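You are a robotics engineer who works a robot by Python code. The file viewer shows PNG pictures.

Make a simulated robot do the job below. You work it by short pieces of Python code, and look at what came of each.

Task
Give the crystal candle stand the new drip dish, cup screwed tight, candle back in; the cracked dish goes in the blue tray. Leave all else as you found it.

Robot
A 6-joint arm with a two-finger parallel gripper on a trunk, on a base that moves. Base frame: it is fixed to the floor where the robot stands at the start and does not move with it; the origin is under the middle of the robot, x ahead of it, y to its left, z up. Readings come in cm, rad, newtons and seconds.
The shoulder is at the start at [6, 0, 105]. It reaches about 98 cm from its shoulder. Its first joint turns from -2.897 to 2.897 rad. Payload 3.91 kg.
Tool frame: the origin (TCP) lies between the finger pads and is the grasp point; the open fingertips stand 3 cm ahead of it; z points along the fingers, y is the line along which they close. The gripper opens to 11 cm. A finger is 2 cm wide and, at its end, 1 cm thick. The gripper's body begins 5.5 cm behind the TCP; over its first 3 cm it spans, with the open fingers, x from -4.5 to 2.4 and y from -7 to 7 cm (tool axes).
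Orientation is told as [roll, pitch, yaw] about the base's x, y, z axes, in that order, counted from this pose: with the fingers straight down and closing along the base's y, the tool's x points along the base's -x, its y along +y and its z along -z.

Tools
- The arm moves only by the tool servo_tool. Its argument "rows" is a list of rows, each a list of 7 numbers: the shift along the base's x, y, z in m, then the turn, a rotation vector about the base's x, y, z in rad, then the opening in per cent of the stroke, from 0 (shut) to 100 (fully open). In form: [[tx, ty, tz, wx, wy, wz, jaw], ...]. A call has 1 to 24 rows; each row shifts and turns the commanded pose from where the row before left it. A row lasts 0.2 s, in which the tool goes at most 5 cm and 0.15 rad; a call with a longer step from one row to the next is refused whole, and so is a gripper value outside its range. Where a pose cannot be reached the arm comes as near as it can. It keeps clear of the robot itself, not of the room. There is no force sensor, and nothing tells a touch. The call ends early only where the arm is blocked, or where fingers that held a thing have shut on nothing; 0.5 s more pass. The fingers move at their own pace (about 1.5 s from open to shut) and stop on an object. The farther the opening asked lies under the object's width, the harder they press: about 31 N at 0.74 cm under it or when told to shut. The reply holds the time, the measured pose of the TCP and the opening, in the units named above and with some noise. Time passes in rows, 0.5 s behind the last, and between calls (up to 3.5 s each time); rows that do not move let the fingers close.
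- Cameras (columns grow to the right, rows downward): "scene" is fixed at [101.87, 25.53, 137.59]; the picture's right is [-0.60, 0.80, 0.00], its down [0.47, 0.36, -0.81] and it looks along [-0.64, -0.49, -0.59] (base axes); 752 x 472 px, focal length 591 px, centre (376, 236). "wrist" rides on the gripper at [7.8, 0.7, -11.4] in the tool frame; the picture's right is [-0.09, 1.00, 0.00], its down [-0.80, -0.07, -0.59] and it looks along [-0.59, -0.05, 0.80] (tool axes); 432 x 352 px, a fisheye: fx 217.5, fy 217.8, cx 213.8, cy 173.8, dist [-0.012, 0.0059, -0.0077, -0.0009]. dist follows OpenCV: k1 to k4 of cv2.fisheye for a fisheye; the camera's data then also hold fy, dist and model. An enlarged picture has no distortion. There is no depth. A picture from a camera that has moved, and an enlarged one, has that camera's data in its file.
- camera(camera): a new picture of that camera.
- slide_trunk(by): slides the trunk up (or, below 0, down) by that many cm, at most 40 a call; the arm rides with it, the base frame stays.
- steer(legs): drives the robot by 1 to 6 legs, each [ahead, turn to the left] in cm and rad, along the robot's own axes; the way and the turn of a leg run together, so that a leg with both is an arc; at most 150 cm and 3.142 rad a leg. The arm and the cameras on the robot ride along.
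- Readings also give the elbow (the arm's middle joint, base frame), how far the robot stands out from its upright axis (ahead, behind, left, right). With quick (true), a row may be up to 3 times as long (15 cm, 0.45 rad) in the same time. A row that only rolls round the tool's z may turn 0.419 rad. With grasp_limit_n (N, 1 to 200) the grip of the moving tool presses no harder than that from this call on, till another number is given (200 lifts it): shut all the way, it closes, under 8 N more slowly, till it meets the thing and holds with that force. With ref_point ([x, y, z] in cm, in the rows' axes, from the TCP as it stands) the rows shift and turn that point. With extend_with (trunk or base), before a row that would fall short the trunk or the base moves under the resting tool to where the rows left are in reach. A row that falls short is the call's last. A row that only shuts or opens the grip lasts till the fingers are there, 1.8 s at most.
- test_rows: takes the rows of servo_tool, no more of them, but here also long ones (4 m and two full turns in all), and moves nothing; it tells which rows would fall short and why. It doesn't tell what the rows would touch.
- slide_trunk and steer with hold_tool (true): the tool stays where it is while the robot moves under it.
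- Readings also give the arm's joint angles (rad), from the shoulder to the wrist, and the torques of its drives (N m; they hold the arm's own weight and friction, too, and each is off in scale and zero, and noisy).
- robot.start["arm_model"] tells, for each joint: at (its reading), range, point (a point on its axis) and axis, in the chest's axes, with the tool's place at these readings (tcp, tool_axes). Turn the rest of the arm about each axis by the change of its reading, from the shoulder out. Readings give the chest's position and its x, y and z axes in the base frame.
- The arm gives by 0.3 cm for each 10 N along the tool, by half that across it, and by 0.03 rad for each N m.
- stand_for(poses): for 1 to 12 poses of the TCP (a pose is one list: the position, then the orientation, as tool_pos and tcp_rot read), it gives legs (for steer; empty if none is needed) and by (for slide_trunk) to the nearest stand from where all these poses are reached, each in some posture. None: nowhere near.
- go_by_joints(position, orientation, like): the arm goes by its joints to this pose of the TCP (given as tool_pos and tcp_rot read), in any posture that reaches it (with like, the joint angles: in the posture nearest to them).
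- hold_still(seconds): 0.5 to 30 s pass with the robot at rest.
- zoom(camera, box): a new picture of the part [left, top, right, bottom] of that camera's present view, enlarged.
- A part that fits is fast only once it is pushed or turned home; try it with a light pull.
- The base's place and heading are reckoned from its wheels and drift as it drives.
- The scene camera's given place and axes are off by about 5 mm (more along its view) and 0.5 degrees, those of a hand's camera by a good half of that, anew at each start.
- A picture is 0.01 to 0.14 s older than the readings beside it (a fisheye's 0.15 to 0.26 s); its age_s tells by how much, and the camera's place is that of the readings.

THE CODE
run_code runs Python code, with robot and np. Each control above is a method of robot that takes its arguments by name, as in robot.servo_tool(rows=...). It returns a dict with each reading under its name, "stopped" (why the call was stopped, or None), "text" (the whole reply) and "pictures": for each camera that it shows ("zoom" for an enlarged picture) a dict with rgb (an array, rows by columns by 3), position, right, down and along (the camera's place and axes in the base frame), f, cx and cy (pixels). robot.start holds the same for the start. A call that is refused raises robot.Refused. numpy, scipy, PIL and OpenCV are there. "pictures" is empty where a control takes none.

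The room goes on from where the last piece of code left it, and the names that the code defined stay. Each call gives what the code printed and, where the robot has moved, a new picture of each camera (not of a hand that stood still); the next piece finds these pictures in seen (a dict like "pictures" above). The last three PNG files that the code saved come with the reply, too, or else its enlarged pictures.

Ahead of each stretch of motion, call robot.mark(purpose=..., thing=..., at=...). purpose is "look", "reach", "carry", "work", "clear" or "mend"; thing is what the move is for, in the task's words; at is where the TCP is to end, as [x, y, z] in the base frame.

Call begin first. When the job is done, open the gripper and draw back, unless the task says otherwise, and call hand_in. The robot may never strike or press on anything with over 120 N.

Request:
begin()

```text
The code runs in /workdir/runs/start0.
time: 0.0
tool_pos: [25.96, -39.21, 104.52]
tcp_rot: [0.0, 0.001, 0.0]
width: 10.99
joint angles: [1.101, 0.199, 0.0, 1.991, 0.0, 0.951, -1.101]
joint torques: [-1.07, -13.52, 0.1, -9.28, -0.12, -0.21, 0.12]
elbow: [11.42, -10.5, 143.45]
trunk travel left (down, up): [-47.5, 13.5]
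robot x, y, heading: [0.08, 0.37, -0.001]
stands out: [31.3, 26.0, 26.3, 46.2]
chest position: [0.05, 0.18, 105.16]
chest axes: [[1.0, 0.0, 0.0], [0.0, 1.0, 0.0], [0.0, 0.0, 1.0]]
at 0 s; pictures: scene, wrist
```

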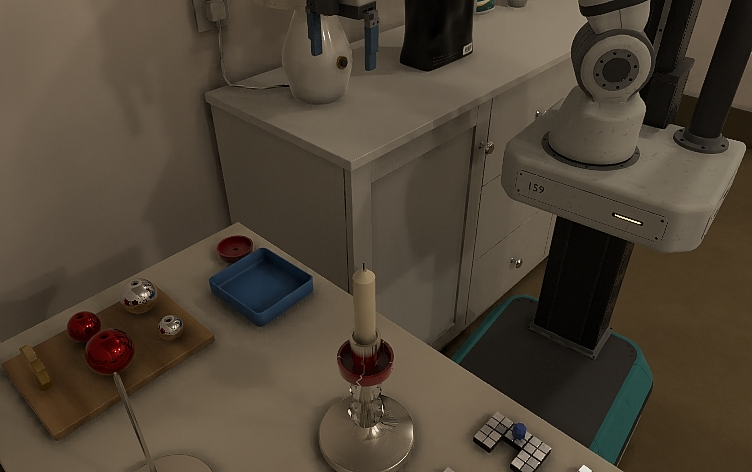

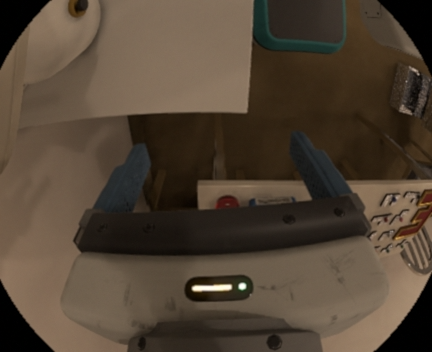

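```python
import json
print({k:v for k,v in robot.start.items() if k not in ('pictures','text')})
for c,p in robot.start['pictures'].items():
    print(c,{k:v for k,v in p.items() if k!='rgb'})
from PIL import Image
def zoom(cam,box,name):
    r=robot.zoom(camera=cam,box=box)
    p=r['pictures']['zoom']
    Image.fromarray(p['rgb']).save(name)
    return p
z1=zoom('scene',[290,250,450,472],'z1.png')
z2=zoom('scene',[190,215,330,335],'z2.png')
z3=zoom('scene',[320,315,410,405],'z3.png')
print({k:v for k,v in z1.items() if k!='rgb'}, z1['rgb'].shape)
```

```text
{'stopped': None, 'time': 0.0, 'tool_pos': [25.96, -39.21, 104.52], 'tcp_rot': [0.0, 0.001, 0.0], 'width': 10.99, 'joint angles': [1.101, 0.199, 0.0, 1.991, 0.0, 0.951, -1.101], 'joint torques': [-1.07, -13.52, 0.1, -9.28, -0.12, -0.21, 0.12], 'elbow': [11.42, -10.5, 143.45], 'trunk travel left (down, up)': [-47.5, 13.5], 'robot x, y, heading': [0.08, 0.37, -0.001], 'stands out': [31.3, 26.0, 26.3, 46.2], 'chest position': [0.05, 0.18, 105.16], 'chest axes': [[1.0, 0.0, 0.0], [0.0, 1.0, 0.0], [0.0, 0.0, 1.0]], 'arm_model': {'at': [1.10148, 0.19879, 0.0, 1.99194, -0.00035, 0.95068, -1.10113], 'range': [[-2.86234, 2.86234], [-1.46608, 2.05949], [0.0, 0.0], [0.03491, 2.56563], [-2.86234, 2.86234], [-2.00713, 2.00713], [-3.00197, 3.00197]], 'point': [[6.0, 0.0, -15.98], [6.0, 0.0, 0.02], [7.07, -2.11, 11.78], [11.25, -10.35, 38.48], [16.6, -20.9, 34.68], [25.86, -39.16, 20.06], [25.86, -39.17, 13.06]], 'axis': [[0.0, 0.0, -1.0], [0.8919, 0.4523, 0.0], [0.0, 0.0, 0.0], [0.8919, 0.4523, 0.0], [0.3681, -0.7259, -0.5811], [0.8918, 0.4524, -0.0002], [-0.0001, -0.0002, -1.0]], 'slides': [False, False, False, False, False, False, False], 'tcp': [25.86, -39.17, -0.44], 'tool_axes': [[-1.0, 0.0002, 0.0001], [0.0002, 1.0, -0.0002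], [-0.0001, -0.0002, -1.0]]}}
scene {'position': array([101.87,  25.53, 137.59]), 'right': array([-0.6034,  0.7974,  0.    ]), 'down': array([ 0.4698,  0.3555, -0.808 ]), 'along': array([-0.6444, -0.4876, -0.5891]), 'f': 591.3, 'cx': 376.0, 'cy': 236.0, 'age_s': 0.125}
wrist {'position': array([ 18.11, -38.44, 116.01]), 'right': array([ 0.0893,  0.996 , -0.0016]), 'down': array([ 0.7999, -0.0708,  0.5959]), 'along': array([ 0.5934, -0.0545, -0.803 ]), 'f': 217.5, 'cx': 213.8, 'cy': 173.8, 'fy': 217.8, 'dist': array([-0.012 ,  0.0059, -0.0077, -0.0009]), 'model': 'fisheye', 'age_s': 0.215}
{'position': array([101.87,  25.53, 137.59]), 'right': array([-0.6034,  0.7974,  0.    ]), 'down': array([ 0.4698,  0.3555, -0.808 ]), 'along': array([-0.6444, -0.4876, -0.5891]), 'f': 1257.2, 'cx': 388.8, 'cy': -29.8, 'age_s': 0.125} (472, 752, 3)
at 0 s; pictures: z1.png, z2.png, z3.png
```

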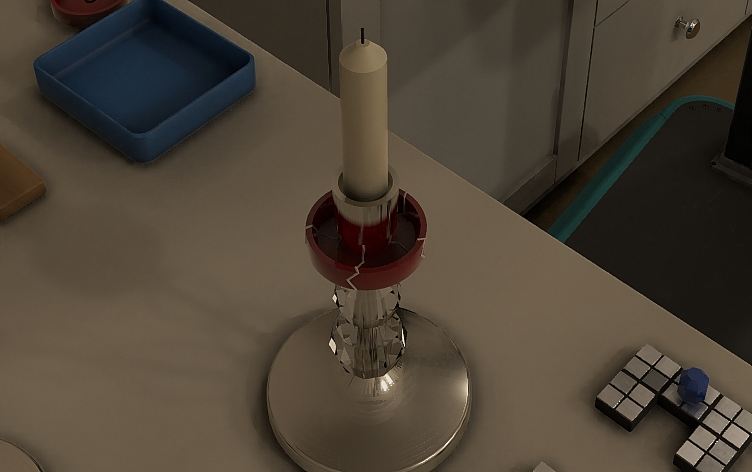

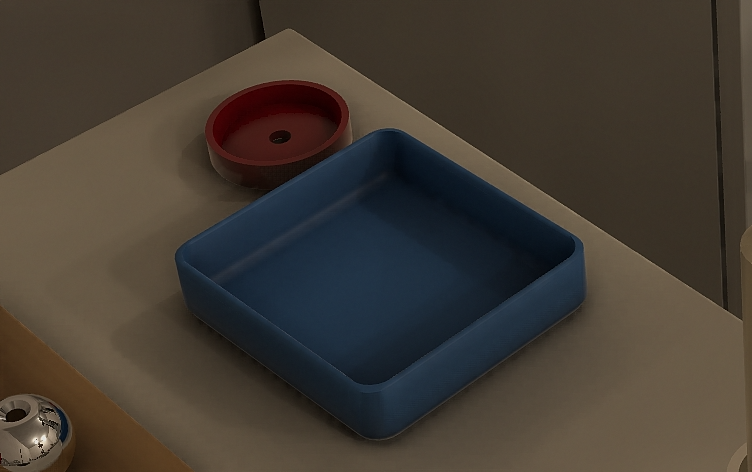

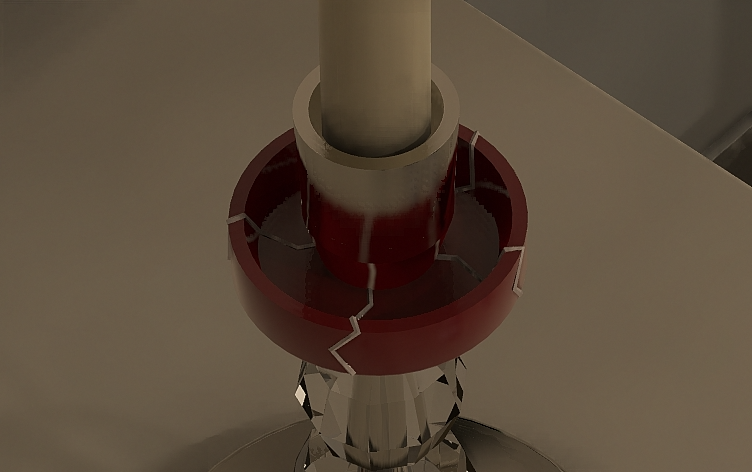

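```python
z4=zoom('scene',[0,250,300,472],'z1.png')
z5=zoom('wrist',[180,160,300,230],'z2.png')
z6=zoom('wrist',[330,150,432,290],'z3.png')
for z in (z5,z6): print({k:v for k,v in z.items() if k!='rgb'}, z['rgb'].shape)
```

```text
{'position': array([ 18.11, -38.44, 116.01]), 'right': array([ 0.0893,  0.996 , -0.0016]), 'down': array([ 0.7999, -0.0708,  0.5959]), 'along': array([ 0.5934, -0.0545, -0.803 ]), 'f': 731.8, 'cx': 117.1, 'cy': 138.0, 'age_s': 0.215} (432, 432, 3)
{'position': array([ 18.11, -38.44, 116.01]), 'right': array([ 0.0893,  0.996 , -0.0016]), 'down': array([ 0.7999, -0.0708,  0.5959]), 'along': array([ 0.5934, -0.0545, -0.803 ]), 'f': 186.0, 'cx': 33.0, 'cy': 33.0, 'age_s': 0.215} (432, 432, 3)
at 0 s; pictures: z1.png, z2.png, z3.png
```

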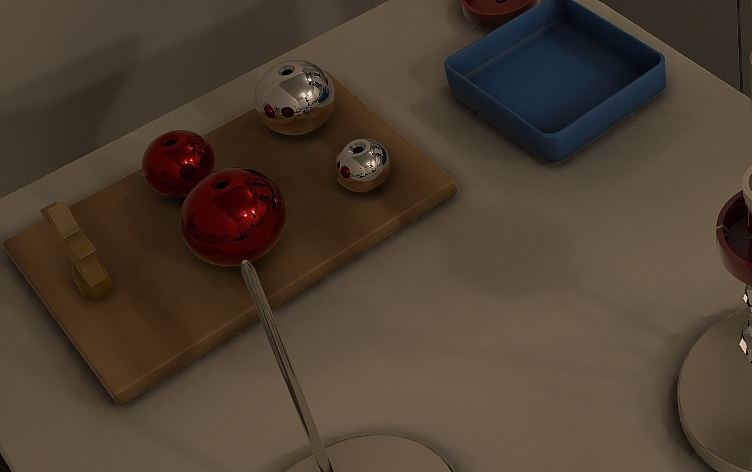

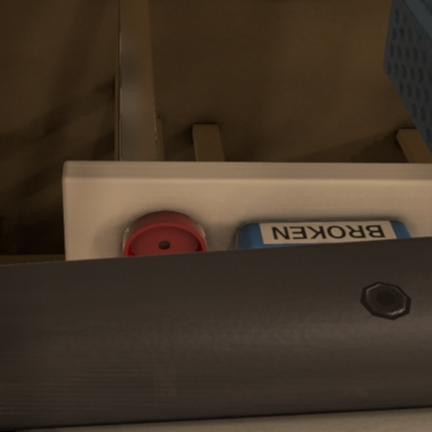

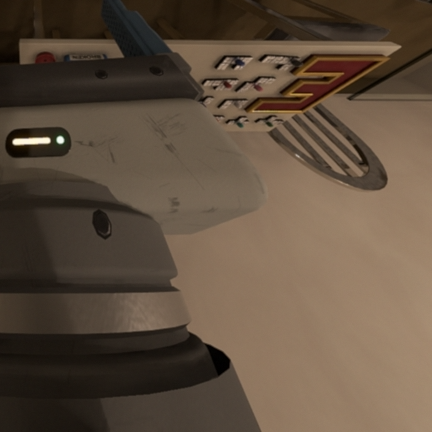

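```python
import cv2
def ray(p,u,v):
    if p.get('model')=='fisheye':
        K=np.array([[p['f'],0,p['cx']],[0,p['fy'],p['cy']],[0,0,1.]])
        x,y=cv2.fisheye.undistortPoints(np.array([[[u,v]]],float),K,np.array(p['dist'],float))[0,0]
    else:
        x=(u-p['cx'])/p['f']; y=(v-p['cy'])/p['f']
    d=np.array(p['along'])+x*np.array(p['right'])+y*np.array(p['down'])
    return np.array(p['position'],float), d/np.linalg.norm(d)
def proj(p,P):
    P=np.atleast_2d(np.array(P,float))-np.array(p['position'])
    c=np.stack([P@np.array(p['right']),P@np.array(p['down']),P@np.array(p['along'])],1)
    if p.get('model')=='fisheye':
        r=np.hypot(c[:,0],c[:,1]); th=np.arctan2(r,c[:,2]); k=p['dist']
        td=th*(1+k[0]*th**2+k[1]*th**4+k[2]*th**6+k[3]*th**8)
        return np.stack([p['cx']+p['f']*td*c[:,0]/r,p['cy']+p['fy']*td*c[:,1]/r],1)
    return np.stack([p['cx']+p['f']*c[:,0]/c[:,2],p['cy']+p['f']*c[:,1]/c[:,2]],1)
def tri(*rays):
    A=np.zeros((3,3));b=np.zeros(3)
    for o,d in rays:
        M=np.eye(3)-np.outer(d,d);A+=M;b+=M@o
    P=np.linalg.solve(A,b)
    return P,[float(np.linalg.norm(np.cross(P-o,d))) for o,d in rays]
def onz(p,u,v,z):
    o,d=ray(p,u,v); return o+d*(z-o[2])/d[2]
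np.set_printoptions(precision=3,suppress=True)
print(tri(ray(z2,280,137),ray(z5,164.5,244.5)))
print(tri(ray(z2,290,28),ray(z5,63,177)))
print(tri(ray(z2,290,28),ray(z5,63,163)))
```

```text
(array([ 54.86 , -38.506,  79.282]), [0.06800468165862454, 0.06800468165860926])
(array([ 48.656, -44.881,  78.65 ]), [0.0601291387144671, 0.060129138714478406])
(array([ 48.17 , -45.082,  78.12 ]), [0.38723548974438204, 0.3872354897443742])
at 0 s; pictures: none, as the robot has not moved
```

```python
def save(p,name,g=0.6,s=1):
    a=(255*(p['rgb']/255.)**g).astype(np.uint8)
    im=Image.fromarray(a)
    if s!=1: im=im.resize((int(im.width*s),int(im.height*s)),Image.LANCZOS)
    im.save(name)
def zoom(cam,box,name=None,g=0.6,s=1):
    p=robot.zoom(camera=cam,box=box)['pictures']['zoom']
    if name: save(p,name,g,s)
    return p
zb=zoom('scene',[300,380,440,472],'z1.png')
zt=zoom('scene',[310,255,420,360],'z2.png')
zd=zoom('scene',[205,225,265,270],'z3.png')
for z in (zb,zt,zd): print(z['f'],z['cx'],z['cy'])
```

```text
3033.8 406.8 -738.8
2658.2 425.4 -85.4
6202.4 1854.9 115.4
at 0 s; pictures: z1.png, z2.png, z3.png
```

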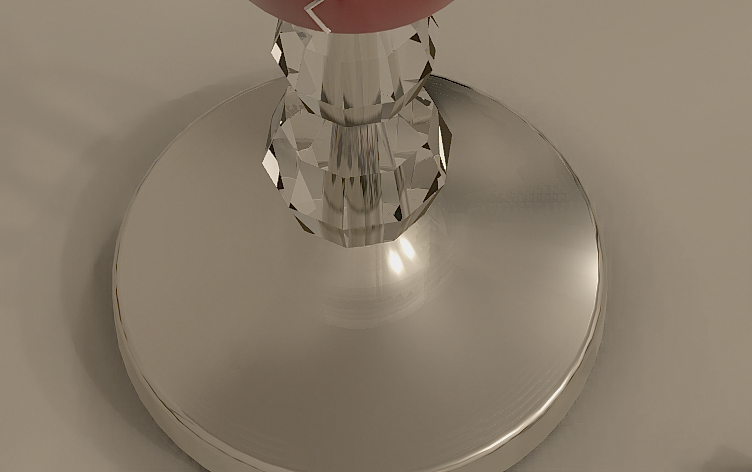

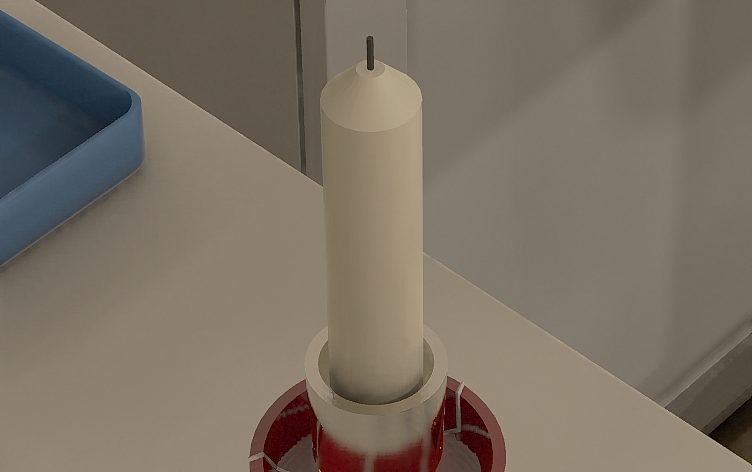

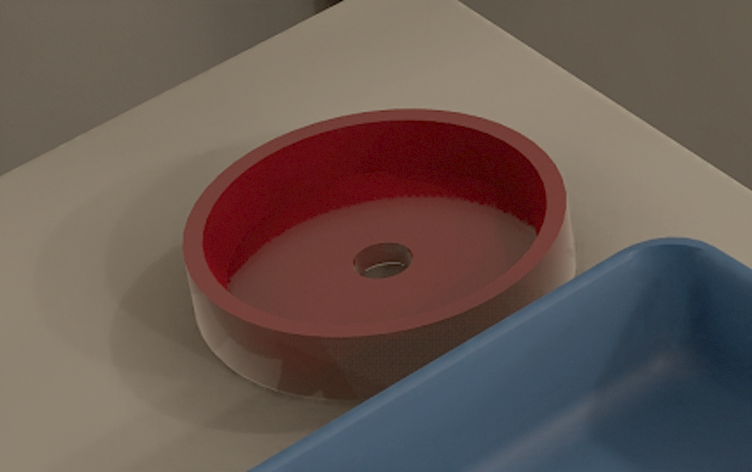

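```python
from scipy.optimize import least_squares
def circ(p,pts,z):
    P=np.array([onz(p,u,v,z) for u,v in pts])[:,:2]
    A=np.c_[2*P,np.ones(len(P))];s=np.linalg.lstsq(A,(P**2).sum(1),rcond=None)[0]
    c=s[:2];r=np.sqrt(s[2]+c@c)
    return c,r,np.abs(np.linalg.norm(P-c,axis=1)-r).max()
ZT=78.7
rim=[(183,247),(200,196),(410,109),(520,135),(566,197),(530,268),(440,318),(330,337),(240,321),(195,286)]
for z in (79.9,80.2,80.5,80.8): print('newdish rim',z,circ(zd,rim,z))
hole=[(353,263),(383,243),(413,258),(383,279)]
for z in (78.9,79.1,79.3): print('hole',z,circ(zd,hole,z))
print('bot',[onz(zd,u,v,ZT) for u,v in [(200,338),(250,380),(330,399)]])
foot=[(116,285),(130,205),(200,115),(280,78),(440,76),(520,115),(580,185),(600,270),(580,355),(530,420),(150,392),(220,452)]
for z in (79.2,79.5,79.8): print('foot',z,circ(zb,foot,z))
oldrim=[(229,222),(250,162),(290,130),(470,132),(510,165),(528,220),(505,280),(450,318),(380,333),(300,318),(250,280)]
for z in (90,91,92,93,94): print('old rim',z,circ(z3,oldrim,z))
cuprim=[(293,113),(305,80),(318,67),(440,71),(459,110),(440,148),(376,170),(320,156)]
for z in (93,94,95,96,97): print('cup rim',z,circ(z3,cuprim,z))
cand=[(320,100),(335,122),(371,132),(408,121),(422,98)]
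for z in (102,103,104,105,106): print('candle',z,circ(zt,cand,z))
```

```text
newdish rim 79.9 (array([ 54.746, -38.79 ]), np.float64(2.9048419530697904), np.float64(0.04875250753791116))
newdish rim 80.2 (array([ 54.991, -38.456]), np.float64(2.8897361706823563), np.float64(0.04849898435825439))
newdish rim 80.5 (array([ 55.236, -38.121]), np.float64(2.8746303882958273), np.float64(0.048245461177596205))
newdish rim 80.8 (array([ 55.481, -37.787]), np.float64(2.8595246059083093), np.float64(0.047991937998101086))
hole 78.9 (array([ 54.558, -38.993]), np.float64(0.4641679172913098), np.float64(0.004997597463595405))
hole 79.1 (array([ 54.719, -38.773]), np.float64(0.46258615577193696), np.float64(0.004980566975357592))
hole 79.3 (array([ 54.88 , -38.553]), np.float64(0.46100439425342793), np.float64(0.004963536485889153))
bot [array([ 57.42 , -39.982,  78.7  ]), array([ 57.651, -38.573,  78.7  ]), array([ 57.229, -37.249,  78.7  ])]
foot 79.2 (array([69.124, -0.64 ]), np.float64(5.48345428643079), np.float64(0.06308909941479168))
foot 79.5 (array([69.292, -0.505]), np.float64(5.455281032690019), np.float64(0.06276495607199539))
foot 79.8 (array([69.46 , -0.371]), np.float64(5.427107778949298), np.float64(0.0624408127298306))
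old rim 90 (array([67.879, -1.611]), np.float64(3.0457177435127347), np.float64(0.032714126489152395))
old rim 91 (array([68.594, -1.041]), np.float64(2.9817186314408115), np.float64(0.03202671050933592))
old rim 92 (array([69.308, -0.47 ]), np.float64(2.91771951936843), np.float64(0.03133929452903228))
old rim 93 (array([70.022,  0.1  ]), np.float64(2.8537204072976308), np.float64(0.030651878550209677))
old rim 94 (array([70.736,  0.67 ]), np.float64(2.789721295224774), np.float64(0.029964462569602723))
cup rim 93 (array([67.82 , -1.671]), np.float64(1.6474693171153847), np.float64(0.012633907216026419))
cup rim 94 (array([68.584, -1.061]), np.float64(1.610522259094305), np.float64(0.012350572226721201))
cup rim 95 (array([69.348, -0.451]), np.float64(1.5735752010764563), np.float64(0.012067237234132833))
cup rim 96 (array([70.111,  0.16 ]), np.float64(1.536628143055265), np.float64(0.011783902245405597))
cup rim 97 (array([70.875,  0.77 ]), np.float64(1.4996810850356392), np.float64(0.011500567254703942))
candle 102 (array([68.784, -0.918]), np.float64(1.0565480148189397), np.float64(0.009486555602183255))
candle 103 (array([69.713, -0.175]), np.float64(1.0268613608350419), np.float64(0.009220004433427631))
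candle 104 (array([70.643,  0.568]), np.float64(0.9971747068615854), np.float64(0.008953453275023282))
candle 105 (array([71.573,  1.311]), np.float64(0.9674880528901304), np.float64(0.008686902117028272))
candle 106 (array([72.502,  2.054]), np.float64(0.9378013989232918), np.float64(0.008420350967386914))
at 0 s; pictures: none, as the robot has not moved
```

```python
S=robot.start['pictures']['scene']
for z in (80.7,81.0,81.3):
    print('tray',z,[onz(z2,u,v,z)[:2] for u,v in [(170,255),(390,122),(590,243),(368,398)]])
print('tray bottom',[onz(z2,u,v,ZT)[:2] for u,v in [(186,310),(372,445),(586,305)]])
print('spike base',onz(z4,335,495,80),onz(z4,380,435,79.5))
print('board',[onz(z4,u,v,ZT)[:2] for u,v in [(457,197),(120,405)]])
print('tiles',[onz(S,u,v,ZT)[:2] for u,v in [(473,443),(497,418),(488,453),(445,470)]])
print('edge',[onz(S,u,v,ZT)[:2] for u,v in [(238,222),(440,352),(620,470)]])
o,d=ray(z4,246,262)
for z in (92,95,98,100): print(o+d*(z-o[2])/d[2])
zg=zoom('scene',[280,0,410,82],'z1.png')
im=(255*(S['rgb']/255.)**0.6).astype(np.uint8).copy()
for x in range(50,91,5):
    for y in range(-40,11,5):
        u,v=proj(S,[x,y,ZT])[0]
        cv2.circle(im,(int(u),int(v)),1,(0,255,0) if x%10==0 and y%10==0 else (0,0,255),-1)
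        if x%10==0 and y%10==0: cv2.putText(im,f'{x},{y}',(int(u)+2,int(v)),0,0.3,(0,0,0))
Image.fromarray(im).resize((1504,944)).save('z2.png')
save(robot.start['pictures']['wrist'],'z3.png',0.6,2)
```

```text
tray 80.7 [array([ 63.496, -34.807]), array([ 52.633, -34.232]), array([ 53.421, -22.655]), array([ 64.394, -23.21 ])]
tray 81.0 [array([ 63.699, -34.488]), array([ 52.893, -33.916]), array([ 53.677, -22.401]), array([ 64.592, -22.952])]
tray 81.3 [array([ 63.901, -34.17 ]), array([ 53.152, -33.601]), array([ 53.932, -22.147]), array([ 64.789, -22.695])]
tray bottom [array([ 63.897, -33.917]), array([ 64.659, -23.066]), array([ 54.538, -22.02 ])]
spike base [ 87.858 -13.868  80.   ] [ 84.242 -15.179  79.5  ]
board [array([ 70.191, -25.809]), array([ 91.304, -28.412])]
tiles [array([62.771,  9.838]), array([58.059, 10.417]), array([62.885, 11.825]), array([67.6  ,  9.081])]
edge [array([ 48.691, -44.947]), array([53.225, -0.587]), array([56.029, 24.372])]
[ 86.035 -18.854  92.   ]
[ 87.077 -15.933  95.   ]
[ 88.119 -13.013  98.   ]
[ 88.814 -11.065 100.   ]
at 0 s; pictures: z1.png, z2.png, z3.png
```

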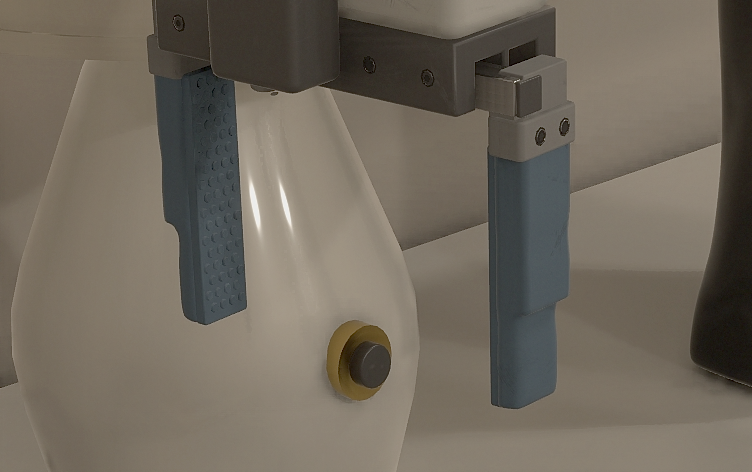

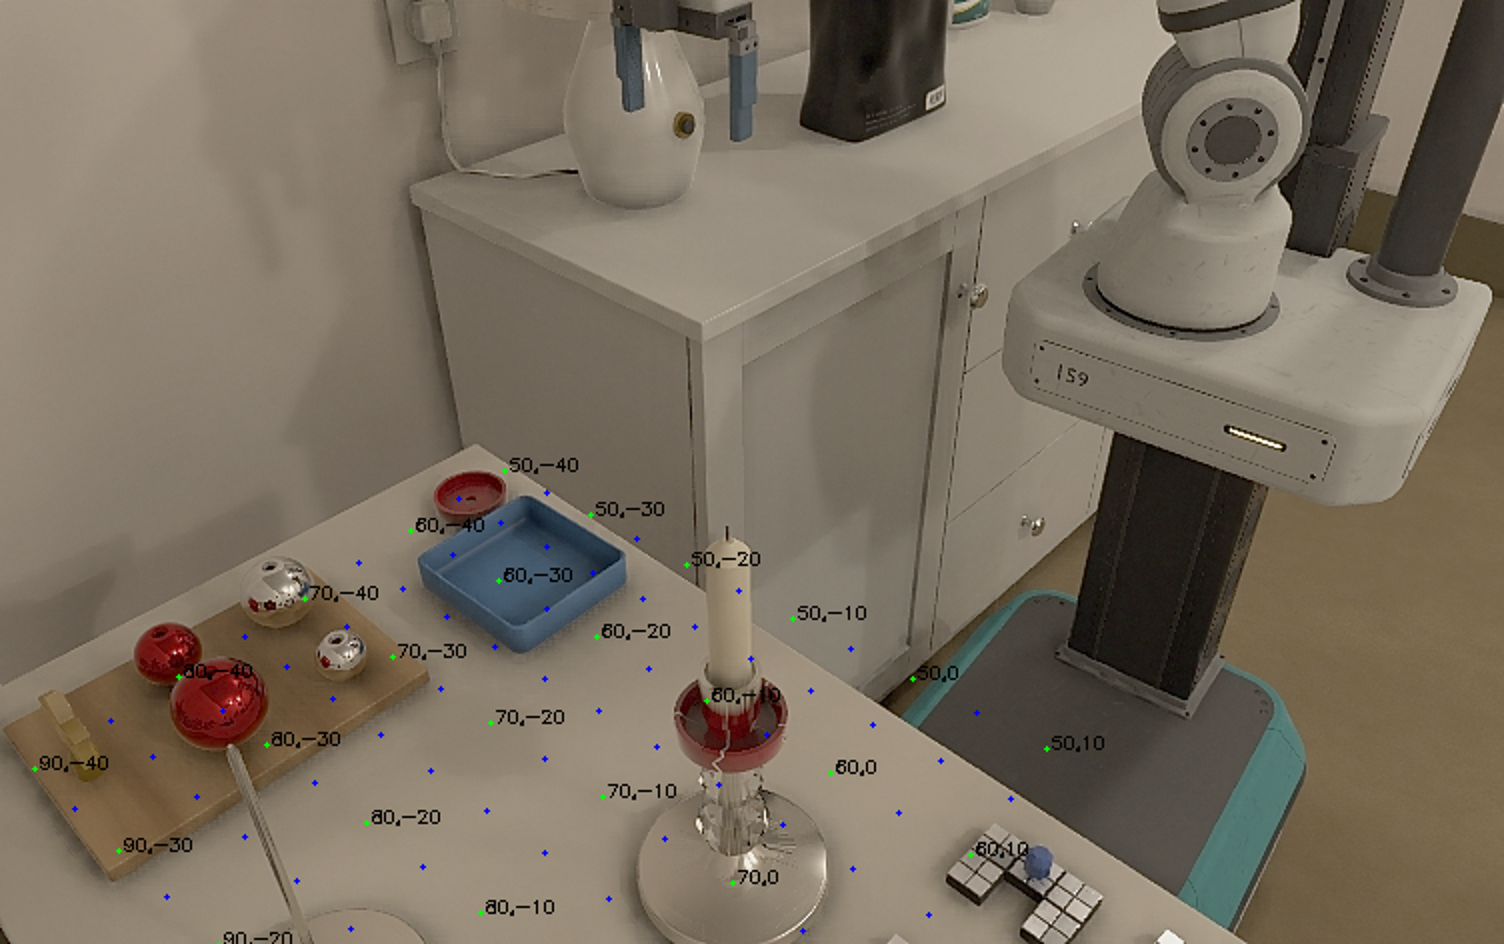

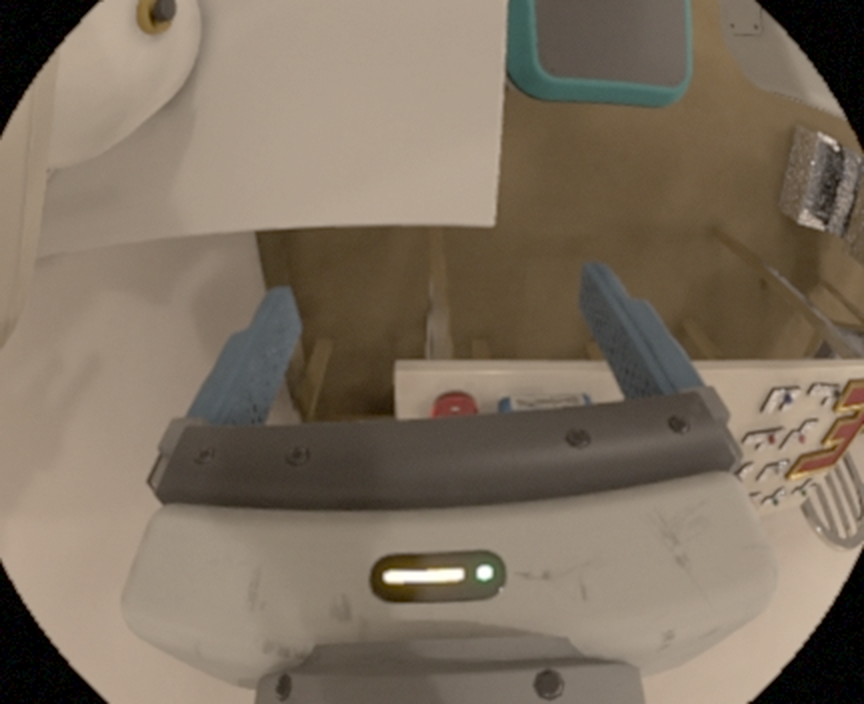

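```python
from scipy.spatial.transform import Rotation as Rot
def avg(n=8):
    rs=[robot.camera(camera='wrist') for _ in range(n)]
    return rs
rs=avg(6)
print(rs[0]['text'])
print([ (r.get('tool_pos'),r.get('tcp_rot'),r.get('time')) for r in rs])
print([r['pictures']['wrist']['position'] for r in rs])
cmd={'p':np.array([25.96,-39.21,104.52]),'yaw':0.0,'jaw':100.0}
def plan(wps,v=4.0,w=0.14,blend=2.0,n=None,ease=True):
    """wps: list of (pos,yaw,jaw_cm); None keeps. Returns rows along a smoothed path."""
    pts=[np.r_[cmd['p'],cmd['yaw'],cmd['jaw']]]
    for p,y,j in wps:
        l=pts[-1]
        pts.append(np.r_[l[:3] if p is None else p, l[3] if y is None else y, l[4] if j is None else j/11*100])
    pts=np.array(pts,float)
    dense=[pts[0]]
    for i in range(1,len(pts)-1):
        a,b,c=pts[i-1],pts[i],pts[i+1]
        la=np.linalg.norm((b-a)[:3]);lc=np.linalg.norm((c-b)[:3])
        bl=blend[i-1] if hasattr(blend,'__len__') else blend
        s=b+(a-b)*min(0.5,bl/max(la,1e-6)); e=b+(c-b)*min(0.5,bl/max(lc,1e-6))
        for t in np.linspace(0,1,12): dense.append((1-t)**2*s+2*t*(1-t)*b+t*t*e)
    dense.append(pts[-1]); dense=np.array(dense)
    dd=np.diff(dense,axis=0)
    cost=np.maximum(np.maximum(np.linalg.norm(dd[:,:3],axis=1)/v,np.abs(dd[:,3])/w),1e-9)
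    s=np.r_[0,np.cumsum(cost)]
    def prof(n):
        if not ease: return np.ones(n)
        k=np.arange(n); return np.minimum(1,np.minimum((k+1)/2.5,(n-k)/3.0))
    if n is None:
        n=1
        while prof(n).sum()<s[-1]: n+=1
    q=np.r_[0,np.cumsum(prof(n))]; q=q/q[-1]*s[-1]
    P=np.stack([np.interp(q,s,dense[:,k]) for k in range(5)],1)
    D=np.diff(P,axis=0)
    return [[d[0]/100,d[1]/100,d[2]/100,0,0,d[3],float(np.clip(p[4],0,100))] for d,p in zip(D,P[1:])]
log=[]
def run(rows,**kw):
    rows=[[float(x) for x in r] for r in rows]
    for i in range(0,len(rows),24):
        ch=rows[i:i+24]
        r=robot.servo_tool(rows=ch,**kw)
        a=np.array(ch); cmd['p']=cmd['p']+a[:,:3].sum(0)*100; cmd['yaw']+=a[:,5].sum(); cmd['jaw']=a[-1,6]
        log.append((dict(cmd),r))
        print('cmd',cmd['p'],round(cmd['yaw'],3),'| t',r['time'],r['tool_pos'],r['tcp_rot'],'w',r['width'],'stopped',r['stopped'])
        print('   q',r['joint angles'],'tau',r['joint torques'],'chest',r['chest position'])
        if r['stopped']:
            print(r['text']); raise RuntimeError('stopped')
    return r
rows=plan([([45,-22,110],-0.4,8),([69.4,-0.4,109],-0.9,5.5)],v=4.5,blend=8)
print(len(rows)); print(robot.test_rows(rows=[[float(x) for x in r] for r in rows])['text'])
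robot.mark(purpose='reach',thing='candle',at=[69.4,-0.4,101])
r=run(rows)
```

```text
taken
[(None, None, None), (None, None, None), (None, None, None), (None, None, None), (None, None, None), (None, None, None)]
[array([ 18.11, -38.44, 116.01]), array([ 18.11, -38.44, 116.01]), array([ 18.11, -38.44, 116.01]), array([ 18.11, -38.44, 116.01]), array([ 18.11, -38.44, 116.01]), array([ 18.11, -38.44, 116.01])]
15
every row is in reach
cmd [ 69.4  -0.4 109. ] -0.9 | t 3.6 [69.43, -0.34, 108.86] [-0.003, 0.004, -0.9] w 5.52 stopped None
   q [0.007, 0.635, 0.0, 1.187, 0.0, 1.323, 0.895] tau [-1.59, -22.43, 0.01, -10.49, -0.11, -0.14, 0.09] chest [0.06, 0.18, 105.16]
at 4 s; pictures: scene, wrist
```

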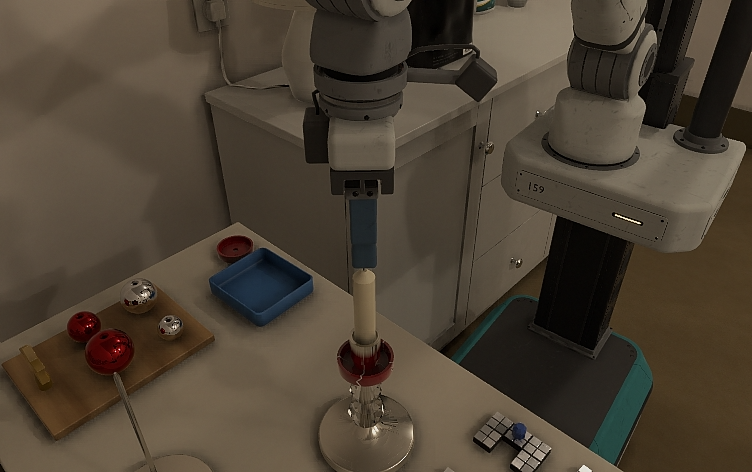

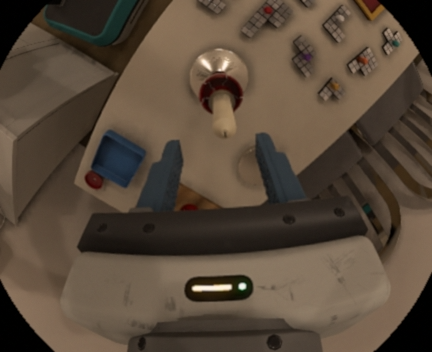

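```python
A_w=zoom('wrist',[155,40,285,170],'z1.png',s=2)
A_s=zoom('scene',[320,200,410,310],'z2.png')
A_full=seen['wrist']; A_r=r
print({k:v for k,v in A_w.items() if k!='rgb'})
print({k:v for k,v in seen['wrist'].items() if k!='rgb'})
print(r['pictures'].keys())
A_w2=zoom('wrist',[70,120,160,200],'z3.png',s=2)
```

```text
{'position': array([ 65.21,   6.27, 120.44]), 'right': array([ 0.835,  0.55 , -0.004]), 'down': array([ 0.445, -0.672,  0.592]), 'along': array([ 0.323, -0.496, -0.806]), 'f': 595.4, 'cx': 193.8, 'cy': 442.3, 'age_s': 0.233}
{'position': array([ 65.21,   6.27, 120.44]), 'right': array([ 0.835,  0.55 , -0.004]), 'down': array([ 0.445, -0.672,  0.592]), 'along': array([ 0.323, -0.496, -0.806]), 'f': 217.5, 'cx': 213.8, 'cy': 173.8, 'fy': 217.8, 'dist': array([-0.012,  0.006, -0.008, -0.001]), 'model': 'fisheye', 'age_s': 0.233}
dict_keys([])
at 4 s; pictures: z1.png, z2.png, z3.png
```

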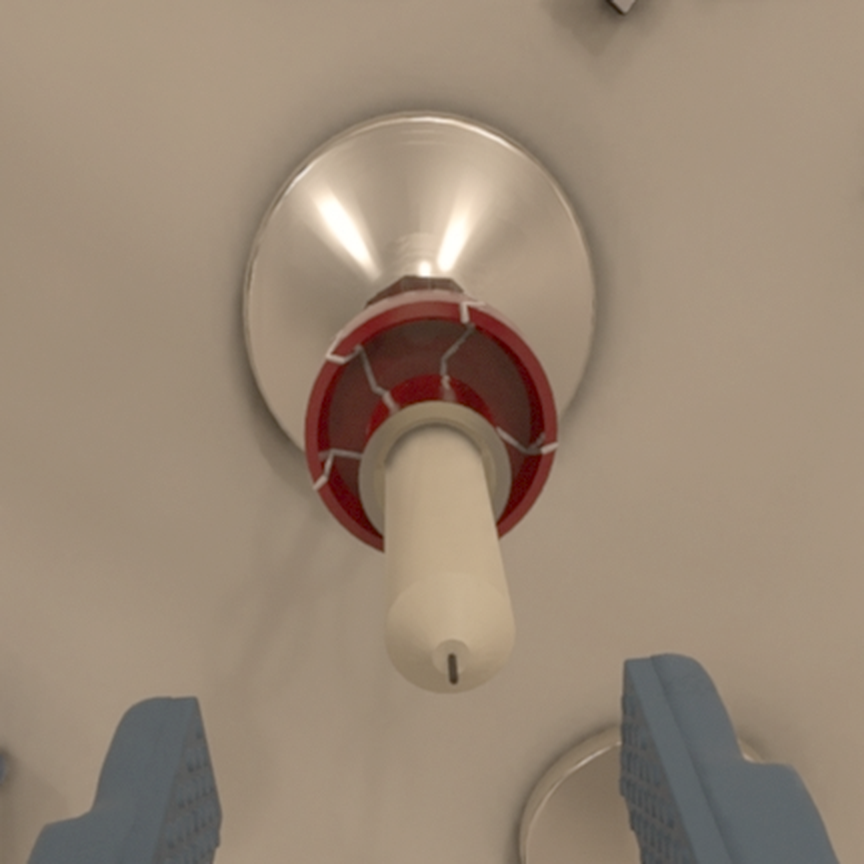

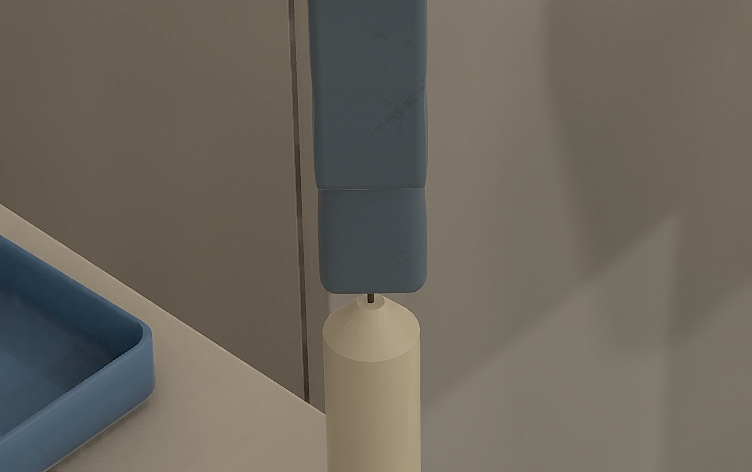

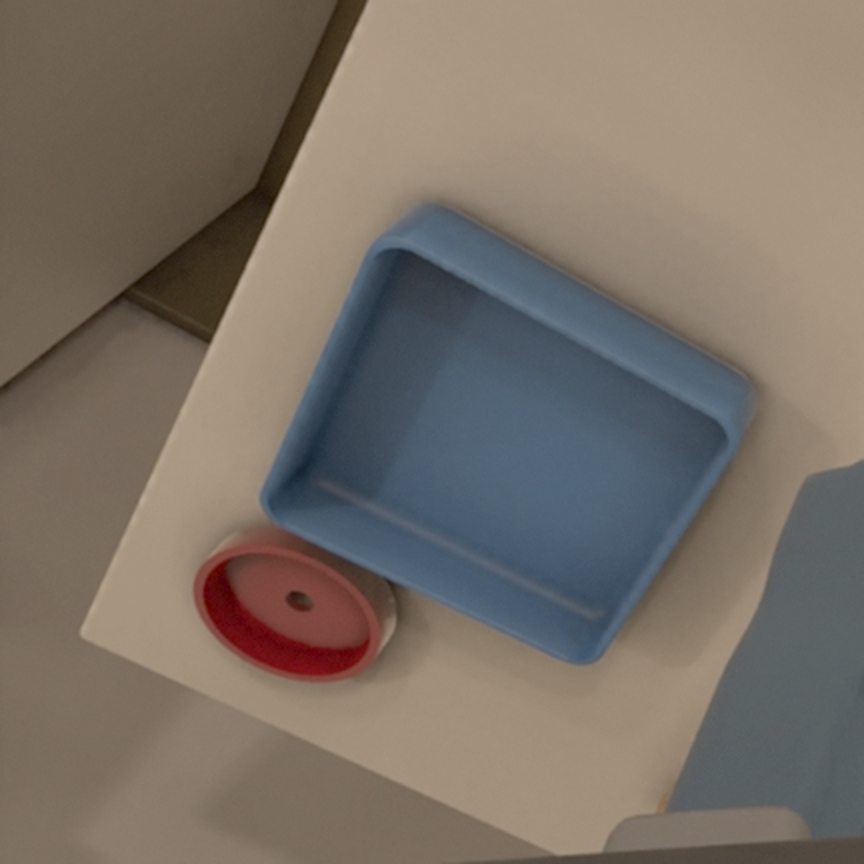

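```python
R0=np.diag([-1.,1,-1])
def toolR(rpy): return Rot.from_euler('xyz',rpy).as_matrix()@R0
def t2b(r,P): return np.array(r['tool_pos'])+np.atleast_2d(P)@toolR(r['tcp_rot']).T
print('wick base',tri(ray(zt,370,68),ray(A_w,451/2,656/2)))
print('wick top',tri(ray(zt,370,37),ray(A_w,453.5/2,680/2)))
h=lambda pts:[(u/2,v/2) for u,v in pts]
print('dish rim',[ (z,circ(A_w,h([(305,430),(330,355),(425,301),(520,335),(557,430),(520,520),(380,550),(325,505)]),z)) for z in (91.8,92.2,92.6)])
print('cup rim',[ (z,circ(A_w,h([(359,480),(380,427),(435,401),(490,424),(512,478),(498,522),(382,535)]),z)) for z in (94.7,95.05,95.4)])
print('foot',[ (z,circ(A_w,h([(244,305),(290,180),(420,115),(550,180),(595,300),(565,410),(290,435)]),z)) for z in (79.2,79.6,80)])
print('new hole',tri(ray(zd,383,261),ray(A_w2,299/2,601/2),ray(z5,164.5,244.5)),tri(ray(A_w2,299/2,601/2),ray(z5,164.5,244.5)))
w=A_r['width']/2
print('tips wrist',2*proj(A_w,t2b(A_r,[[1,-w,3],[1,w,3],[-1,-w,3],[-1,w,3]])))
print('tips scene',proj(A_s,t2b(A_r,[[1,w+1,3],[-1,w+1,3]])))
print('tips scene0',proj(zg,t2b(robot.start,[[1,-5.5,3],[-1,-5.5,3],[-1,5.5,3],[-1,6.5,3],[1,6.5,3]])))
```

```text
wick base (array([ 70.195,   0.27 , 104.282]), [0.07003199674591906, 0.07003199674591255])
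wick top (array([ 70.196,   0.278, 105.069]), [0.06646095628520245, 0.06646095628520286])
dish rim [(91.8, (array([70.41 ,  0.025]), np.float64(2.9471759936465496), np.float64(0.023223967729155692))), (92.2, (array([70.338,  0.113]), np.float64(2.906014317756841), np.float64(0.022899610638294376))), (92.6, (array([70.265,  0.2  ]), np.float64(2.8648526418694424), np.float64(0.02257525354519574)))]
cup rim [(94.7, (array([70.48 , -0.029]), np.float64(1.6423834411796534), np.float64(0.011445174625371424))), (95.05, (array([70.408,  0.057]), np.float64(1.6200511100062227), np.float64(0.011289548708231179))), (95.4, (array([70.336,  0.142]), np.float64(1.5977187788334455), np.float64(0.011133922789240858)))]
foot [(79.2, (array([70.348,  0.035]), np.float64(5.556663917767671), np.float64(0.04720437124249344))), (79.6, (array([70.299,  0.095]), np.float64(5.502768050475605), np.float64(0.04674652089028353))), (80, (array([70.249,  0.156]), np.float64(5.448872183183709), np.float64(0.04628867053779562)))]
new hole (array([ 55.356, -38.488,  79.151]), [0.4685215764837577, 0.6106596561636315, 0.30418625248047026]) (array([ 55.732, -38.649,  78.69 ]), [0.31055752607261583, 0.3105575260726136])
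tips wrist [[170.322 666.231]
 [584.676 632.447]
 [197.625 792.684]
 [583.283 763.46 ]]
tips scene [[425.449 329.948]
 [322.275 331.797]]
tips scene0 [[243.371 322.93 ]
 [199.928 340.955]
 [483.996 420.758]
 [511.364 428.447]
 [553.327 408.224]]
at 4 s; pictures: none, as the robot has not moved
```

```python
A_f1=zoom('wrist',[130,130,210,220],'z1.png',s=2)
A_f2=zoom('wrist',[235,122,315,212],'z2.png',s=2)
A_s2=zoom('scene',[300,140,430,280],'z3.png',s=2)
def camR(p): return np.stack([p['right'],p['down'],p['along']],1)
for p,rr in ((robot.start['pictures']['wrist'],robot.start),(A_w,A_r)):
    R=toolR(rr['tcp_rot']); print((p['position']-rr['tool_pos'])@R); print(np.round(R.T@camR(p),4).tolist())
```

```text
[  7.861   0.77  -11.482]
[[-0.0893, -0.7993, -0.5942], [0.996, -0.0708, -0.0545], [0.0015, -0.5967, 0.8024]]
[  7.847   0.769 -11.551]
[[-0.0882, -0.8006, -0.5925], [0.9961, -0.0708, -0.0526], [0.0002, -0.5948, 0.8039]]
at 4 s; pictures: z1.png, z2.png, z3.png
```

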